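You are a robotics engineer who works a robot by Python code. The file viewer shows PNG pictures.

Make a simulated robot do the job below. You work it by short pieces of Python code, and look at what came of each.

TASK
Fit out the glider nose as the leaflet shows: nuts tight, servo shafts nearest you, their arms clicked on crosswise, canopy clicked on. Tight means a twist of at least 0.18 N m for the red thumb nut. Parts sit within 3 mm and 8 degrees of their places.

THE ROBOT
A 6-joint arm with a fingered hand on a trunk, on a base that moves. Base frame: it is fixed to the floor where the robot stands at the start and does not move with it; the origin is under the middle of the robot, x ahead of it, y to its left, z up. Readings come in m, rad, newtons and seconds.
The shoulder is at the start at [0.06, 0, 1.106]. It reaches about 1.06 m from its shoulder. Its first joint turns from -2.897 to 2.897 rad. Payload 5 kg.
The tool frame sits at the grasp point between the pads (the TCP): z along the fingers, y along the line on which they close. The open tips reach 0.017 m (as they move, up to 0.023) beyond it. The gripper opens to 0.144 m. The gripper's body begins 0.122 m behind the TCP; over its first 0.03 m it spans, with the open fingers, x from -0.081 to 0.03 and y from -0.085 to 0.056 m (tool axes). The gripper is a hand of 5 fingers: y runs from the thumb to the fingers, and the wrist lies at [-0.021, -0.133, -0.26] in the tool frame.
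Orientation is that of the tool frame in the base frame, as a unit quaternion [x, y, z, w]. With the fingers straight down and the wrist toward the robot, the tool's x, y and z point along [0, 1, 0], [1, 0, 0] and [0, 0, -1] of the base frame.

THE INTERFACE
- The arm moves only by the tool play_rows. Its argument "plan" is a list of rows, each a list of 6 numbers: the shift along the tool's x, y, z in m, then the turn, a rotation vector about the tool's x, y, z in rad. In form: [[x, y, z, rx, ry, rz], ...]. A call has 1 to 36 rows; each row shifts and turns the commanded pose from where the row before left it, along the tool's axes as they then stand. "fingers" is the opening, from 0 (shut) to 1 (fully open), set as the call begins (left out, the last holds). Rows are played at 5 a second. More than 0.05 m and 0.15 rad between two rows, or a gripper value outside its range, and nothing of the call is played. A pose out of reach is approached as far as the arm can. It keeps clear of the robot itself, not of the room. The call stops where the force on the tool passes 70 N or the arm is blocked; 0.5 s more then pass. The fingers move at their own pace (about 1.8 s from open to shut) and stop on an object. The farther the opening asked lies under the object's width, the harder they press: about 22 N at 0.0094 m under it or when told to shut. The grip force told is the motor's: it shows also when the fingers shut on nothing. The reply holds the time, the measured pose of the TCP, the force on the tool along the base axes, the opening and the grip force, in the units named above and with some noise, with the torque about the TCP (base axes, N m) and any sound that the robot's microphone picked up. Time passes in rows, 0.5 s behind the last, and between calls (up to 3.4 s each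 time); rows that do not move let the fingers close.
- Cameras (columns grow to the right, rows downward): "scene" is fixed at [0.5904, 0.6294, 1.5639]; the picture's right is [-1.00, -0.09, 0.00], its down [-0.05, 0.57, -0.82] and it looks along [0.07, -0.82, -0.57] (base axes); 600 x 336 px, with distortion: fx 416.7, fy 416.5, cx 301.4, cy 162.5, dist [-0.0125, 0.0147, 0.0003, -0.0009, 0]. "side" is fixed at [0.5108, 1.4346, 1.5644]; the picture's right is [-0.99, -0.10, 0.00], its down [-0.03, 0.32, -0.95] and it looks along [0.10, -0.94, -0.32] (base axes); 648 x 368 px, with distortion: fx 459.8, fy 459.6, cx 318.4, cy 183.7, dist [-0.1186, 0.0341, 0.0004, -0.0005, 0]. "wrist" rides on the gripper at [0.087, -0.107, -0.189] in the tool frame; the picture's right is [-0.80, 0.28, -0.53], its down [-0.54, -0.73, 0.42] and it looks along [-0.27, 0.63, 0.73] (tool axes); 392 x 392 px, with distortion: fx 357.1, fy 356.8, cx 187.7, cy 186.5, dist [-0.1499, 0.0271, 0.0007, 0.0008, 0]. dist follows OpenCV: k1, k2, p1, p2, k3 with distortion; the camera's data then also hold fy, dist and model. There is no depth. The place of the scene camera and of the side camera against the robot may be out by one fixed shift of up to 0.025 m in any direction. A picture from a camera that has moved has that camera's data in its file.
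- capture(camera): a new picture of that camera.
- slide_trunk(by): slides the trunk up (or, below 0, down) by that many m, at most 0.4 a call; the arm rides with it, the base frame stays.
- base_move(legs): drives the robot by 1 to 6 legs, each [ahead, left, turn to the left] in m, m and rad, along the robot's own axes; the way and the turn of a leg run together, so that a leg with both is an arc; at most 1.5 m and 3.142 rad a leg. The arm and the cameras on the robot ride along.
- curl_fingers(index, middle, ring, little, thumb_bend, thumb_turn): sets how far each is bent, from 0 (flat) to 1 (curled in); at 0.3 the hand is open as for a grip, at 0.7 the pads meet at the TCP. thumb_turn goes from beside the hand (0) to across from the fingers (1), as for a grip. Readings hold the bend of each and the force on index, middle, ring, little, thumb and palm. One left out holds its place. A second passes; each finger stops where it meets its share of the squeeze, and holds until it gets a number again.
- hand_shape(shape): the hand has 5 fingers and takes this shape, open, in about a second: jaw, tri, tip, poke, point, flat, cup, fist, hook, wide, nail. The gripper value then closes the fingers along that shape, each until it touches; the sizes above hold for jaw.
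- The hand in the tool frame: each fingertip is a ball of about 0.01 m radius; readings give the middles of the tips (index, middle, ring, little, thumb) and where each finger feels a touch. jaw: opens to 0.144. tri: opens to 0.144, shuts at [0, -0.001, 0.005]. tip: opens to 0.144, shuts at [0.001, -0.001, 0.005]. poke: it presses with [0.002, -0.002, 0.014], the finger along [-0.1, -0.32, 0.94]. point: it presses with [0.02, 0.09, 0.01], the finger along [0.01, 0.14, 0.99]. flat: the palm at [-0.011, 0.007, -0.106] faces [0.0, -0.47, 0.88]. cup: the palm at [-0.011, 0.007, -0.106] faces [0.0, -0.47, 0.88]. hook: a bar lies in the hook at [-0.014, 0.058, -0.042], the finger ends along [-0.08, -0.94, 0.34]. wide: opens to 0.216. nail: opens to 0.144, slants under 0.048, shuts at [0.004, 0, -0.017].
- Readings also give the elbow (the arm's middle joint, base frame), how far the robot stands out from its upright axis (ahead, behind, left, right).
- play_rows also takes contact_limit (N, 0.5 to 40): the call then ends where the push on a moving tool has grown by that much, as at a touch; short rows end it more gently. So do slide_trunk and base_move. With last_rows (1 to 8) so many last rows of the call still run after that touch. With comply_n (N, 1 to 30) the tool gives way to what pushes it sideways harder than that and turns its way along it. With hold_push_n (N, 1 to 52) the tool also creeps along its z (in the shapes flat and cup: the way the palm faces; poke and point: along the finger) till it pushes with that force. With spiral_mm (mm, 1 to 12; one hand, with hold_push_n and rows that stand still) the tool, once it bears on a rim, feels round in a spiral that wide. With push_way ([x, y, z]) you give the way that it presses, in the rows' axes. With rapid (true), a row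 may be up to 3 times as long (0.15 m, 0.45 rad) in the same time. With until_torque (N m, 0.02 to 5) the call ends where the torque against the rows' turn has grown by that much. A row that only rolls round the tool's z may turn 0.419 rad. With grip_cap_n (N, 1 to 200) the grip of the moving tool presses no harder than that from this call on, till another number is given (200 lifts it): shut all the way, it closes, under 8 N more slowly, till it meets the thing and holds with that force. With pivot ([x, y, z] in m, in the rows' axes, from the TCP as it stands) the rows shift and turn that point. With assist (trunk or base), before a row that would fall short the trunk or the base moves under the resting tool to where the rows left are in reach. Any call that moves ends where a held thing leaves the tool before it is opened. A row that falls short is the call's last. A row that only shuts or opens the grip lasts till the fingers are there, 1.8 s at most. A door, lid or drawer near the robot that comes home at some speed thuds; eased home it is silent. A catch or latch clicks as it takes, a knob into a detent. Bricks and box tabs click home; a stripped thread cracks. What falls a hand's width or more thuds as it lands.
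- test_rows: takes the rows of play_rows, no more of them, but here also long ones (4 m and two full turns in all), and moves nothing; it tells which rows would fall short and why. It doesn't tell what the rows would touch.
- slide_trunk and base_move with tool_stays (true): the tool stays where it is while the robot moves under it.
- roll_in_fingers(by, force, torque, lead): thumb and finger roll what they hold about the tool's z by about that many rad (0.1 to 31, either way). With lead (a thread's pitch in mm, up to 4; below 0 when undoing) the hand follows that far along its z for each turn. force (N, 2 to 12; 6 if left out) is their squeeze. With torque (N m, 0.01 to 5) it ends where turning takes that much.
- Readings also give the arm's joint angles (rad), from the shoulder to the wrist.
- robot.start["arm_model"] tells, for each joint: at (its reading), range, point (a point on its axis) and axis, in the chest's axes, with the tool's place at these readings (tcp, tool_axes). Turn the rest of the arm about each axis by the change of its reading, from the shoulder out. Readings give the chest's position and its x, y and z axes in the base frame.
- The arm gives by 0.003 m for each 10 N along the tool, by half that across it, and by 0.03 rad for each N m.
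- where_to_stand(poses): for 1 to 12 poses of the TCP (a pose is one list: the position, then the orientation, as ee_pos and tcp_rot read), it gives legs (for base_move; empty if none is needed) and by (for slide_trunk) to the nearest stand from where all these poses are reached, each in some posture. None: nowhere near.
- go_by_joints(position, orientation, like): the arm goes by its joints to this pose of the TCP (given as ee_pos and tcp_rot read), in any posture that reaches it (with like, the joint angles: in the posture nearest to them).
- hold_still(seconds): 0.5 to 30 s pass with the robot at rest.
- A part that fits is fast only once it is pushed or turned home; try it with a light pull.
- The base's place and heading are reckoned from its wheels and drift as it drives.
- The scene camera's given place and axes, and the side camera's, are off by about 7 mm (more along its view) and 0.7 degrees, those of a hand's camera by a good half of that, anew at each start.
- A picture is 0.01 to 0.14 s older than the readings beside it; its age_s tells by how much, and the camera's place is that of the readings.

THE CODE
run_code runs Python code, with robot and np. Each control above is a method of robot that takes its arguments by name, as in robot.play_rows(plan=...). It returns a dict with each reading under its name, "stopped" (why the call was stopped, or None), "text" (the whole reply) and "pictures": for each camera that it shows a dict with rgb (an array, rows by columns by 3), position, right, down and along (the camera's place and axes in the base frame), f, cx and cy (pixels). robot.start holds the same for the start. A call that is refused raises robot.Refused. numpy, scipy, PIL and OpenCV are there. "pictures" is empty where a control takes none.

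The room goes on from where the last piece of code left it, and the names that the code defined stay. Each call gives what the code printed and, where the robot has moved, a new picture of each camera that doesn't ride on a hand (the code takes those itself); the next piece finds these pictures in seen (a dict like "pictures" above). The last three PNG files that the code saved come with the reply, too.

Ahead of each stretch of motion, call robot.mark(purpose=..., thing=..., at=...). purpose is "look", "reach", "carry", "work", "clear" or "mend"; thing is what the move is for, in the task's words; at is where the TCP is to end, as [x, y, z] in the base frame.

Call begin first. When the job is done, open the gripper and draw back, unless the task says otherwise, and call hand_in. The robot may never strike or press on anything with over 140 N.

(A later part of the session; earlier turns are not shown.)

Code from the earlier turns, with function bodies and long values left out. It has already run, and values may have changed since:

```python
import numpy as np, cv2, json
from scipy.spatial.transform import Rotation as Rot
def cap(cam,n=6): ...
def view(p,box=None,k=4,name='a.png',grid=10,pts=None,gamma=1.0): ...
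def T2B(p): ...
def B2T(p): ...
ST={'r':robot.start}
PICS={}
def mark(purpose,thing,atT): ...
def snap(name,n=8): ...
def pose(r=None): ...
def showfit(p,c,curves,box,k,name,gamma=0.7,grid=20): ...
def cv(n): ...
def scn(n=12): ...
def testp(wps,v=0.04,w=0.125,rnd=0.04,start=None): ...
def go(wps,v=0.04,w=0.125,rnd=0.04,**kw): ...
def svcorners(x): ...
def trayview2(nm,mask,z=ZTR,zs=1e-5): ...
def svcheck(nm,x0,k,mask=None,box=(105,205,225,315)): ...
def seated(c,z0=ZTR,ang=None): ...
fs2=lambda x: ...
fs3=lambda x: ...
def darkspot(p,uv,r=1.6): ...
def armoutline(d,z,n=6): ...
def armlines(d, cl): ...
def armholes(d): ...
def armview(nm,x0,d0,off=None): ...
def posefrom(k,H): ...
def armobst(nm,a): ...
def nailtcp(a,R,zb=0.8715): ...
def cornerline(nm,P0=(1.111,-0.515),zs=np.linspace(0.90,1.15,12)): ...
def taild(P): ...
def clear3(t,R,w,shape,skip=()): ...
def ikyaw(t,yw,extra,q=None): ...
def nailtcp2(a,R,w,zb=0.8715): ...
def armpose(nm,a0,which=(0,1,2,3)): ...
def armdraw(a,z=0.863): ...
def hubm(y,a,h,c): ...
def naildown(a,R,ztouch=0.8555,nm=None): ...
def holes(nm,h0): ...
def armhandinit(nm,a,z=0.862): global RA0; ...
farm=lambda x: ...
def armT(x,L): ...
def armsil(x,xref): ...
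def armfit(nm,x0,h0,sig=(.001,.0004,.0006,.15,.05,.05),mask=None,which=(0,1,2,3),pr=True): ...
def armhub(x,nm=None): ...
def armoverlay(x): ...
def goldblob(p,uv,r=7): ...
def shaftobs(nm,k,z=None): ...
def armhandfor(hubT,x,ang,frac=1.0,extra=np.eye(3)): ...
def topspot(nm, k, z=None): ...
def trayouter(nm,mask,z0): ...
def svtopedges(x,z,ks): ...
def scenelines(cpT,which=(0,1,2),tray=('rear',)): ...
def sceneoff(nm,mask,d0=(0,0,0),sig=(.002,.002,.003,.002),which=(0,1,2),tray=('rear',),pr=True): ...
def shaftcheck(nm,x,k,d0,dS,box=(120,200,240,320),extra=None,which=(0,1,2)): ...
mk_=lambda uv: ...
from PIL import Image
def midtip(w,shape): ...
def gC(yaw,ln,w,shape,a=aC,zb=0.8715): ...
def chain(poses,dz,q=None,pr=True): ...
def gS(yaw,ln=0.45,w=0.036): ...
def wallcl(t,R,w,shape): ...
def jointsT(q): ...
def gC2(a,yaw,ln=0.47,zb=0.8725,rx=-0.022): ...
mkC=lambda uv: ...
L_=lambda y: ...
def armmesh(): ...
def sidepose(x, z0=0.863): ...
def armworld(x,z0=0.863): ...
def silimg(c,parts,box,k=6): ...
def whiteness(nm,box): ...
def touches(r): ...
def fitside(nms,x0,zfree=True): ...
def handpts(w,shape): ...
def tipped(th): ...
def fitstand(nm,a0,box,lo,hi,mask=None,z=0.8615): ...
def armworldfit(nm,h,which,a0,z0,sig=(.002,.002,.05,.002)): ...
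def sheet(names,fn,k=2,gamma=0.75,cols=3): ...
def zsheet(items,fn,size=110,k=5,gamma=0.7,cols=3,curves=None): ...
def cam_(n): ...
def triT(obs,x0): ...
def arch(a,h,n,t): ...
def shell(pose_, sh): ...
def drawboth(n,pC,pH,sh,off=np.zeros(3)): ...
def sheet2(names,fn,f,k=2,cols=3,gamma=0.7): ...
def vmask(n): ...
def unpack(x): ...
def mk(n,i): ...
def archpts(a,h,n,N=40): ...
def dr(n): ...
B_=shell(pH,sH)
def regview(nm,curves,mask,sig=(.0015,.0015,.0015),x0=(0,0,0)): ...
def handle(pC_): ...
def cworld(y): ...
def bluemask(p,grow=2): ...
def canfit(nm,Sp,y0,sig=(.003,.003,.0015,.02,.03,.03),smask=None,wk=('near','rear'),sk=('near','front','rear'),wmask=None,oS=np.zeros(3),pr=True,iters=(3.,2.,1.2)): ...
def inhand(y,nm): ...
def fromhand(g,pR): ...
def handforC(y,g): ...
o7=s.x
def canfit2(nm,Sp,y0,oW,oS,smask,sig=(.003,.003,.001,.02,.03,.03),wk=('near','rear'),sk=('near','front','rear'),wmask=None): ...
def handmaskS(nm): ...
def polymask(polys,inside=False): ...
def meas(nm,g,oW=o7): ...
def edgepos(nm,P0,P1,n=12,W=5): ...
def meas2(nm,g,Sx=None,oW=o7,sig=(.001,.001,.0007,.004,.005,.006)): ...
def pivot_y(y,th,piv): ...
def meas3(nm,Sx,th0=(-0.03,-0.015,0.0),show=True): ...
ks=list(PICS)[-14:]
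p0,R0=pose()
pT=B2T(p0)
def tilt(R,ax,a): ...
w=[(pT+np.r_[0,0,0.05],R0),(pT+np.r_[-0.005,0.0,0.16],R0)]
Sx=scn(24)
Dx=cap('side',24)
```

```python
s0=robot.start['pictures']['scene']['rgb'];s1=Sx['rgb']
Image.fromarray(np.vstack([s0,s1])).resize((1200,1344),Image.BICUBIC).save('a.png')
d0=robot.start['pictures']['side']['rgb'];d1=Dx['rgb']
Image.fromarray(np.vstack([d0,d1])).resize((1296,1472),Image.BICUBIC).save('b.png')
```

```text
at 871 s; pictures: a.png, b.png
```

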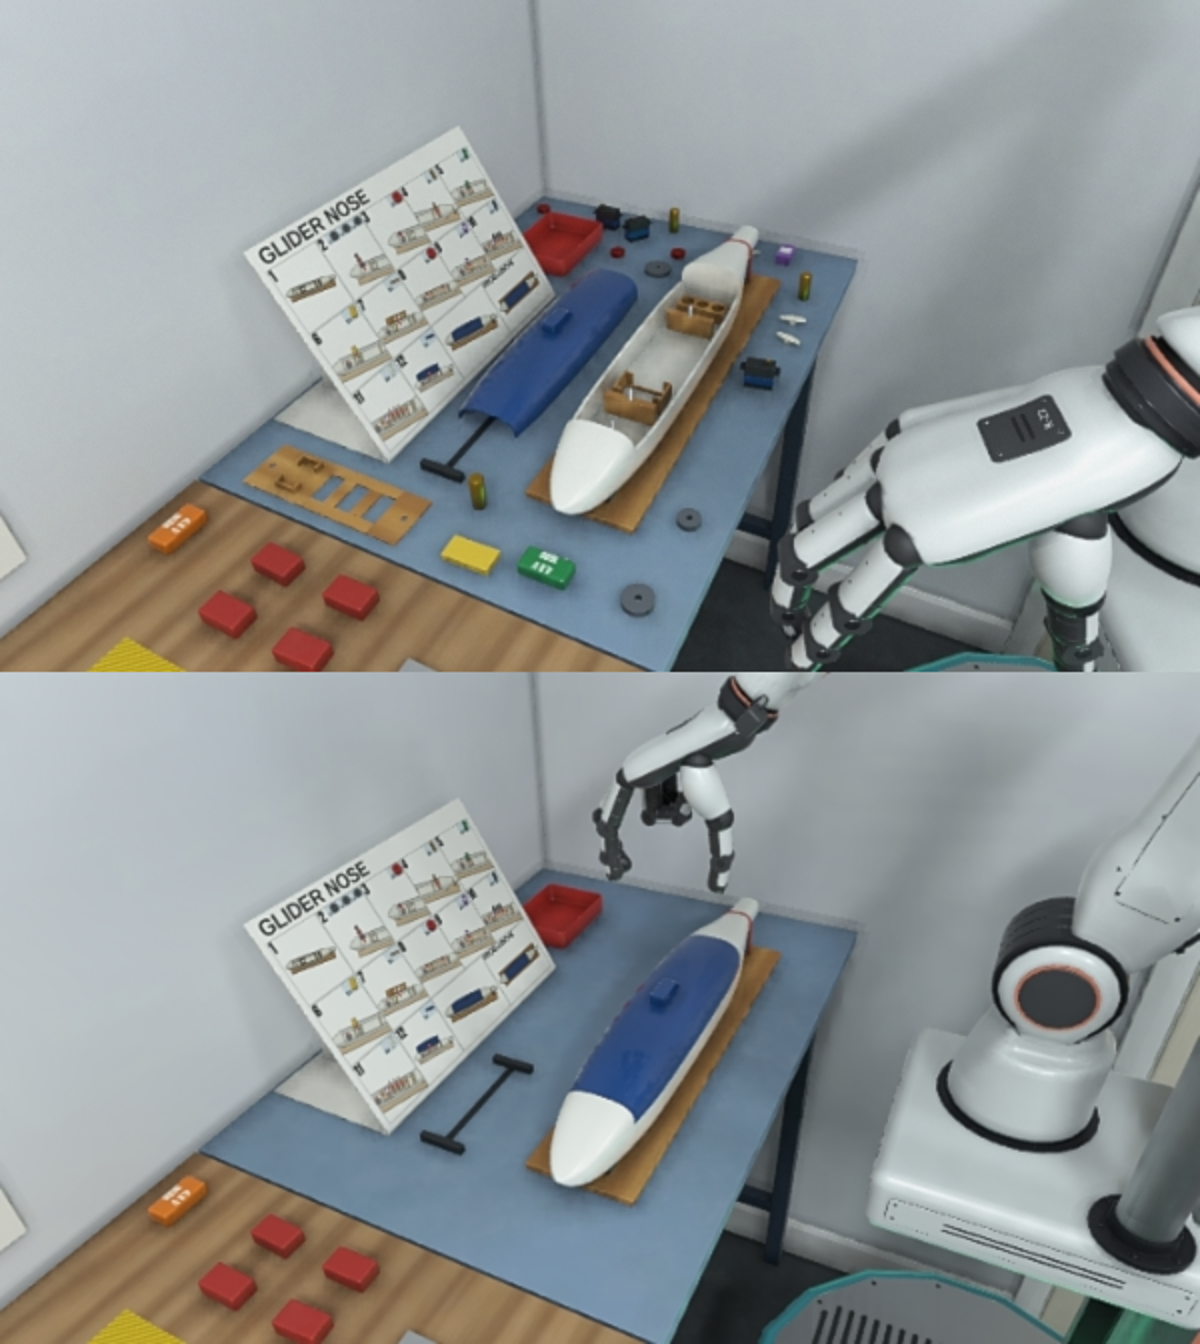

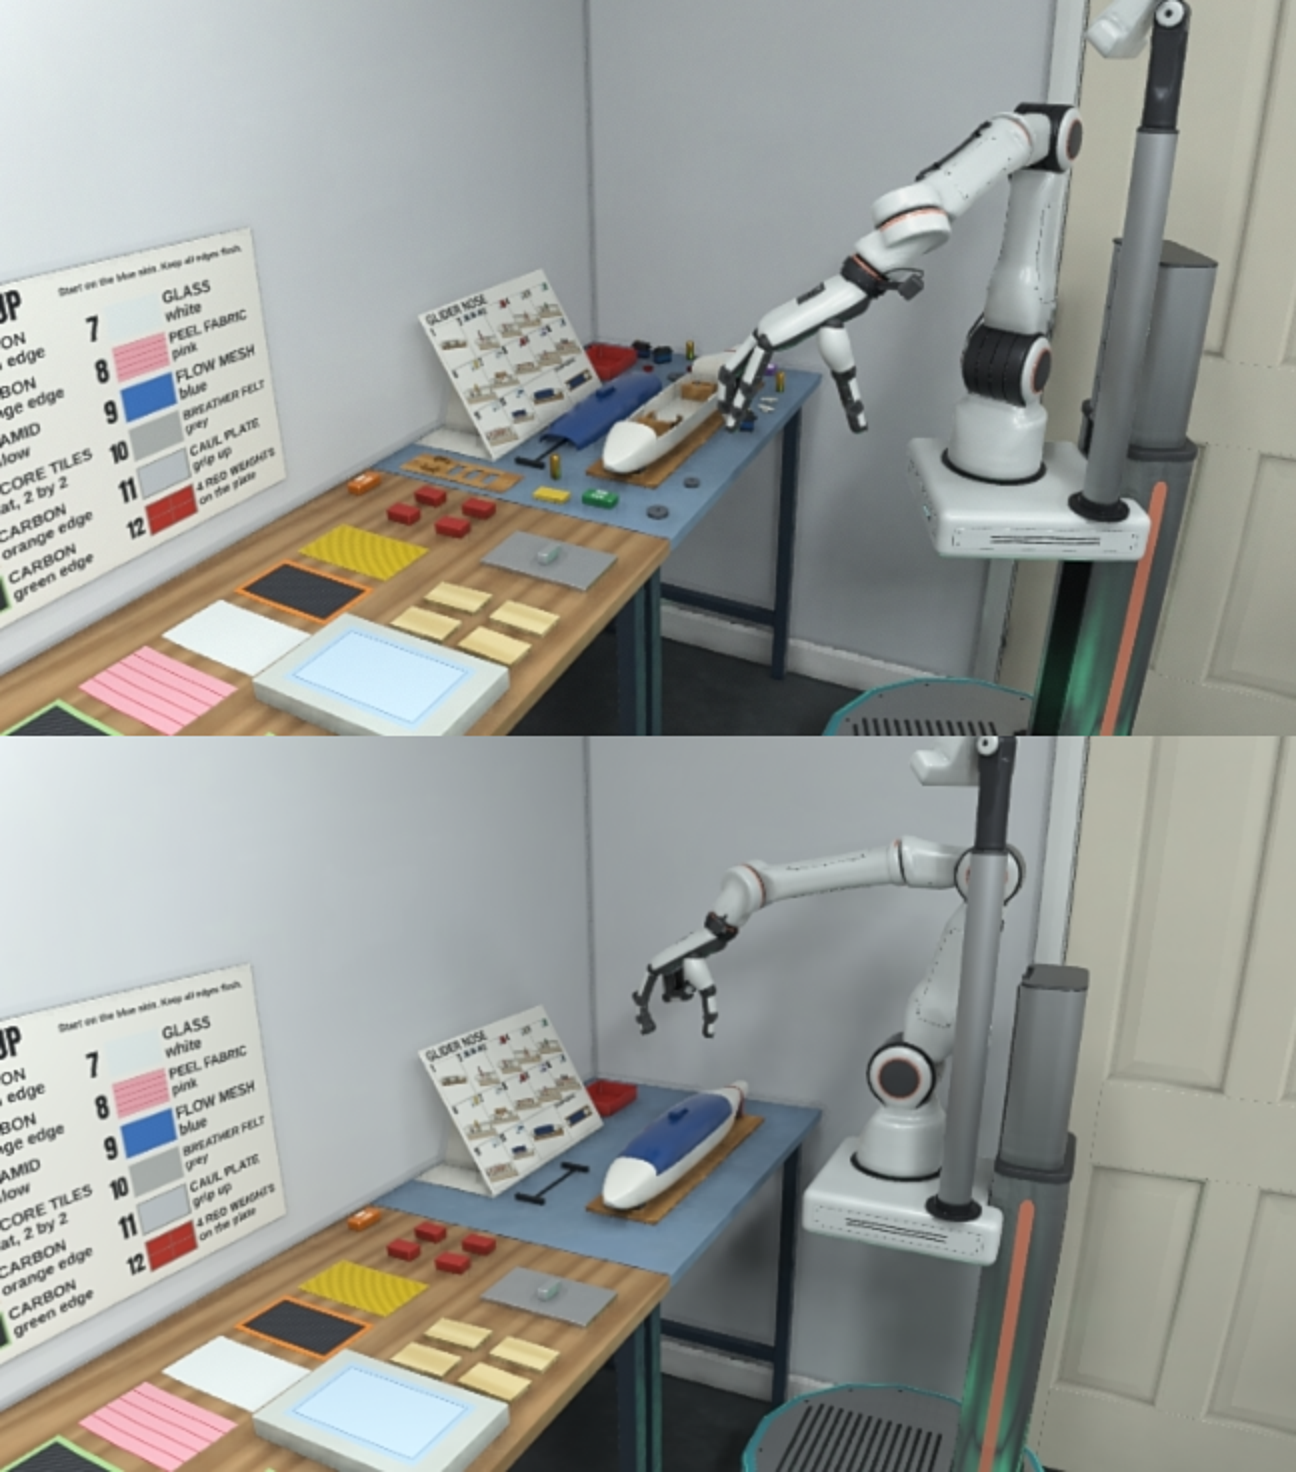

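Request:
hand_in()

```text
Handed in.
```

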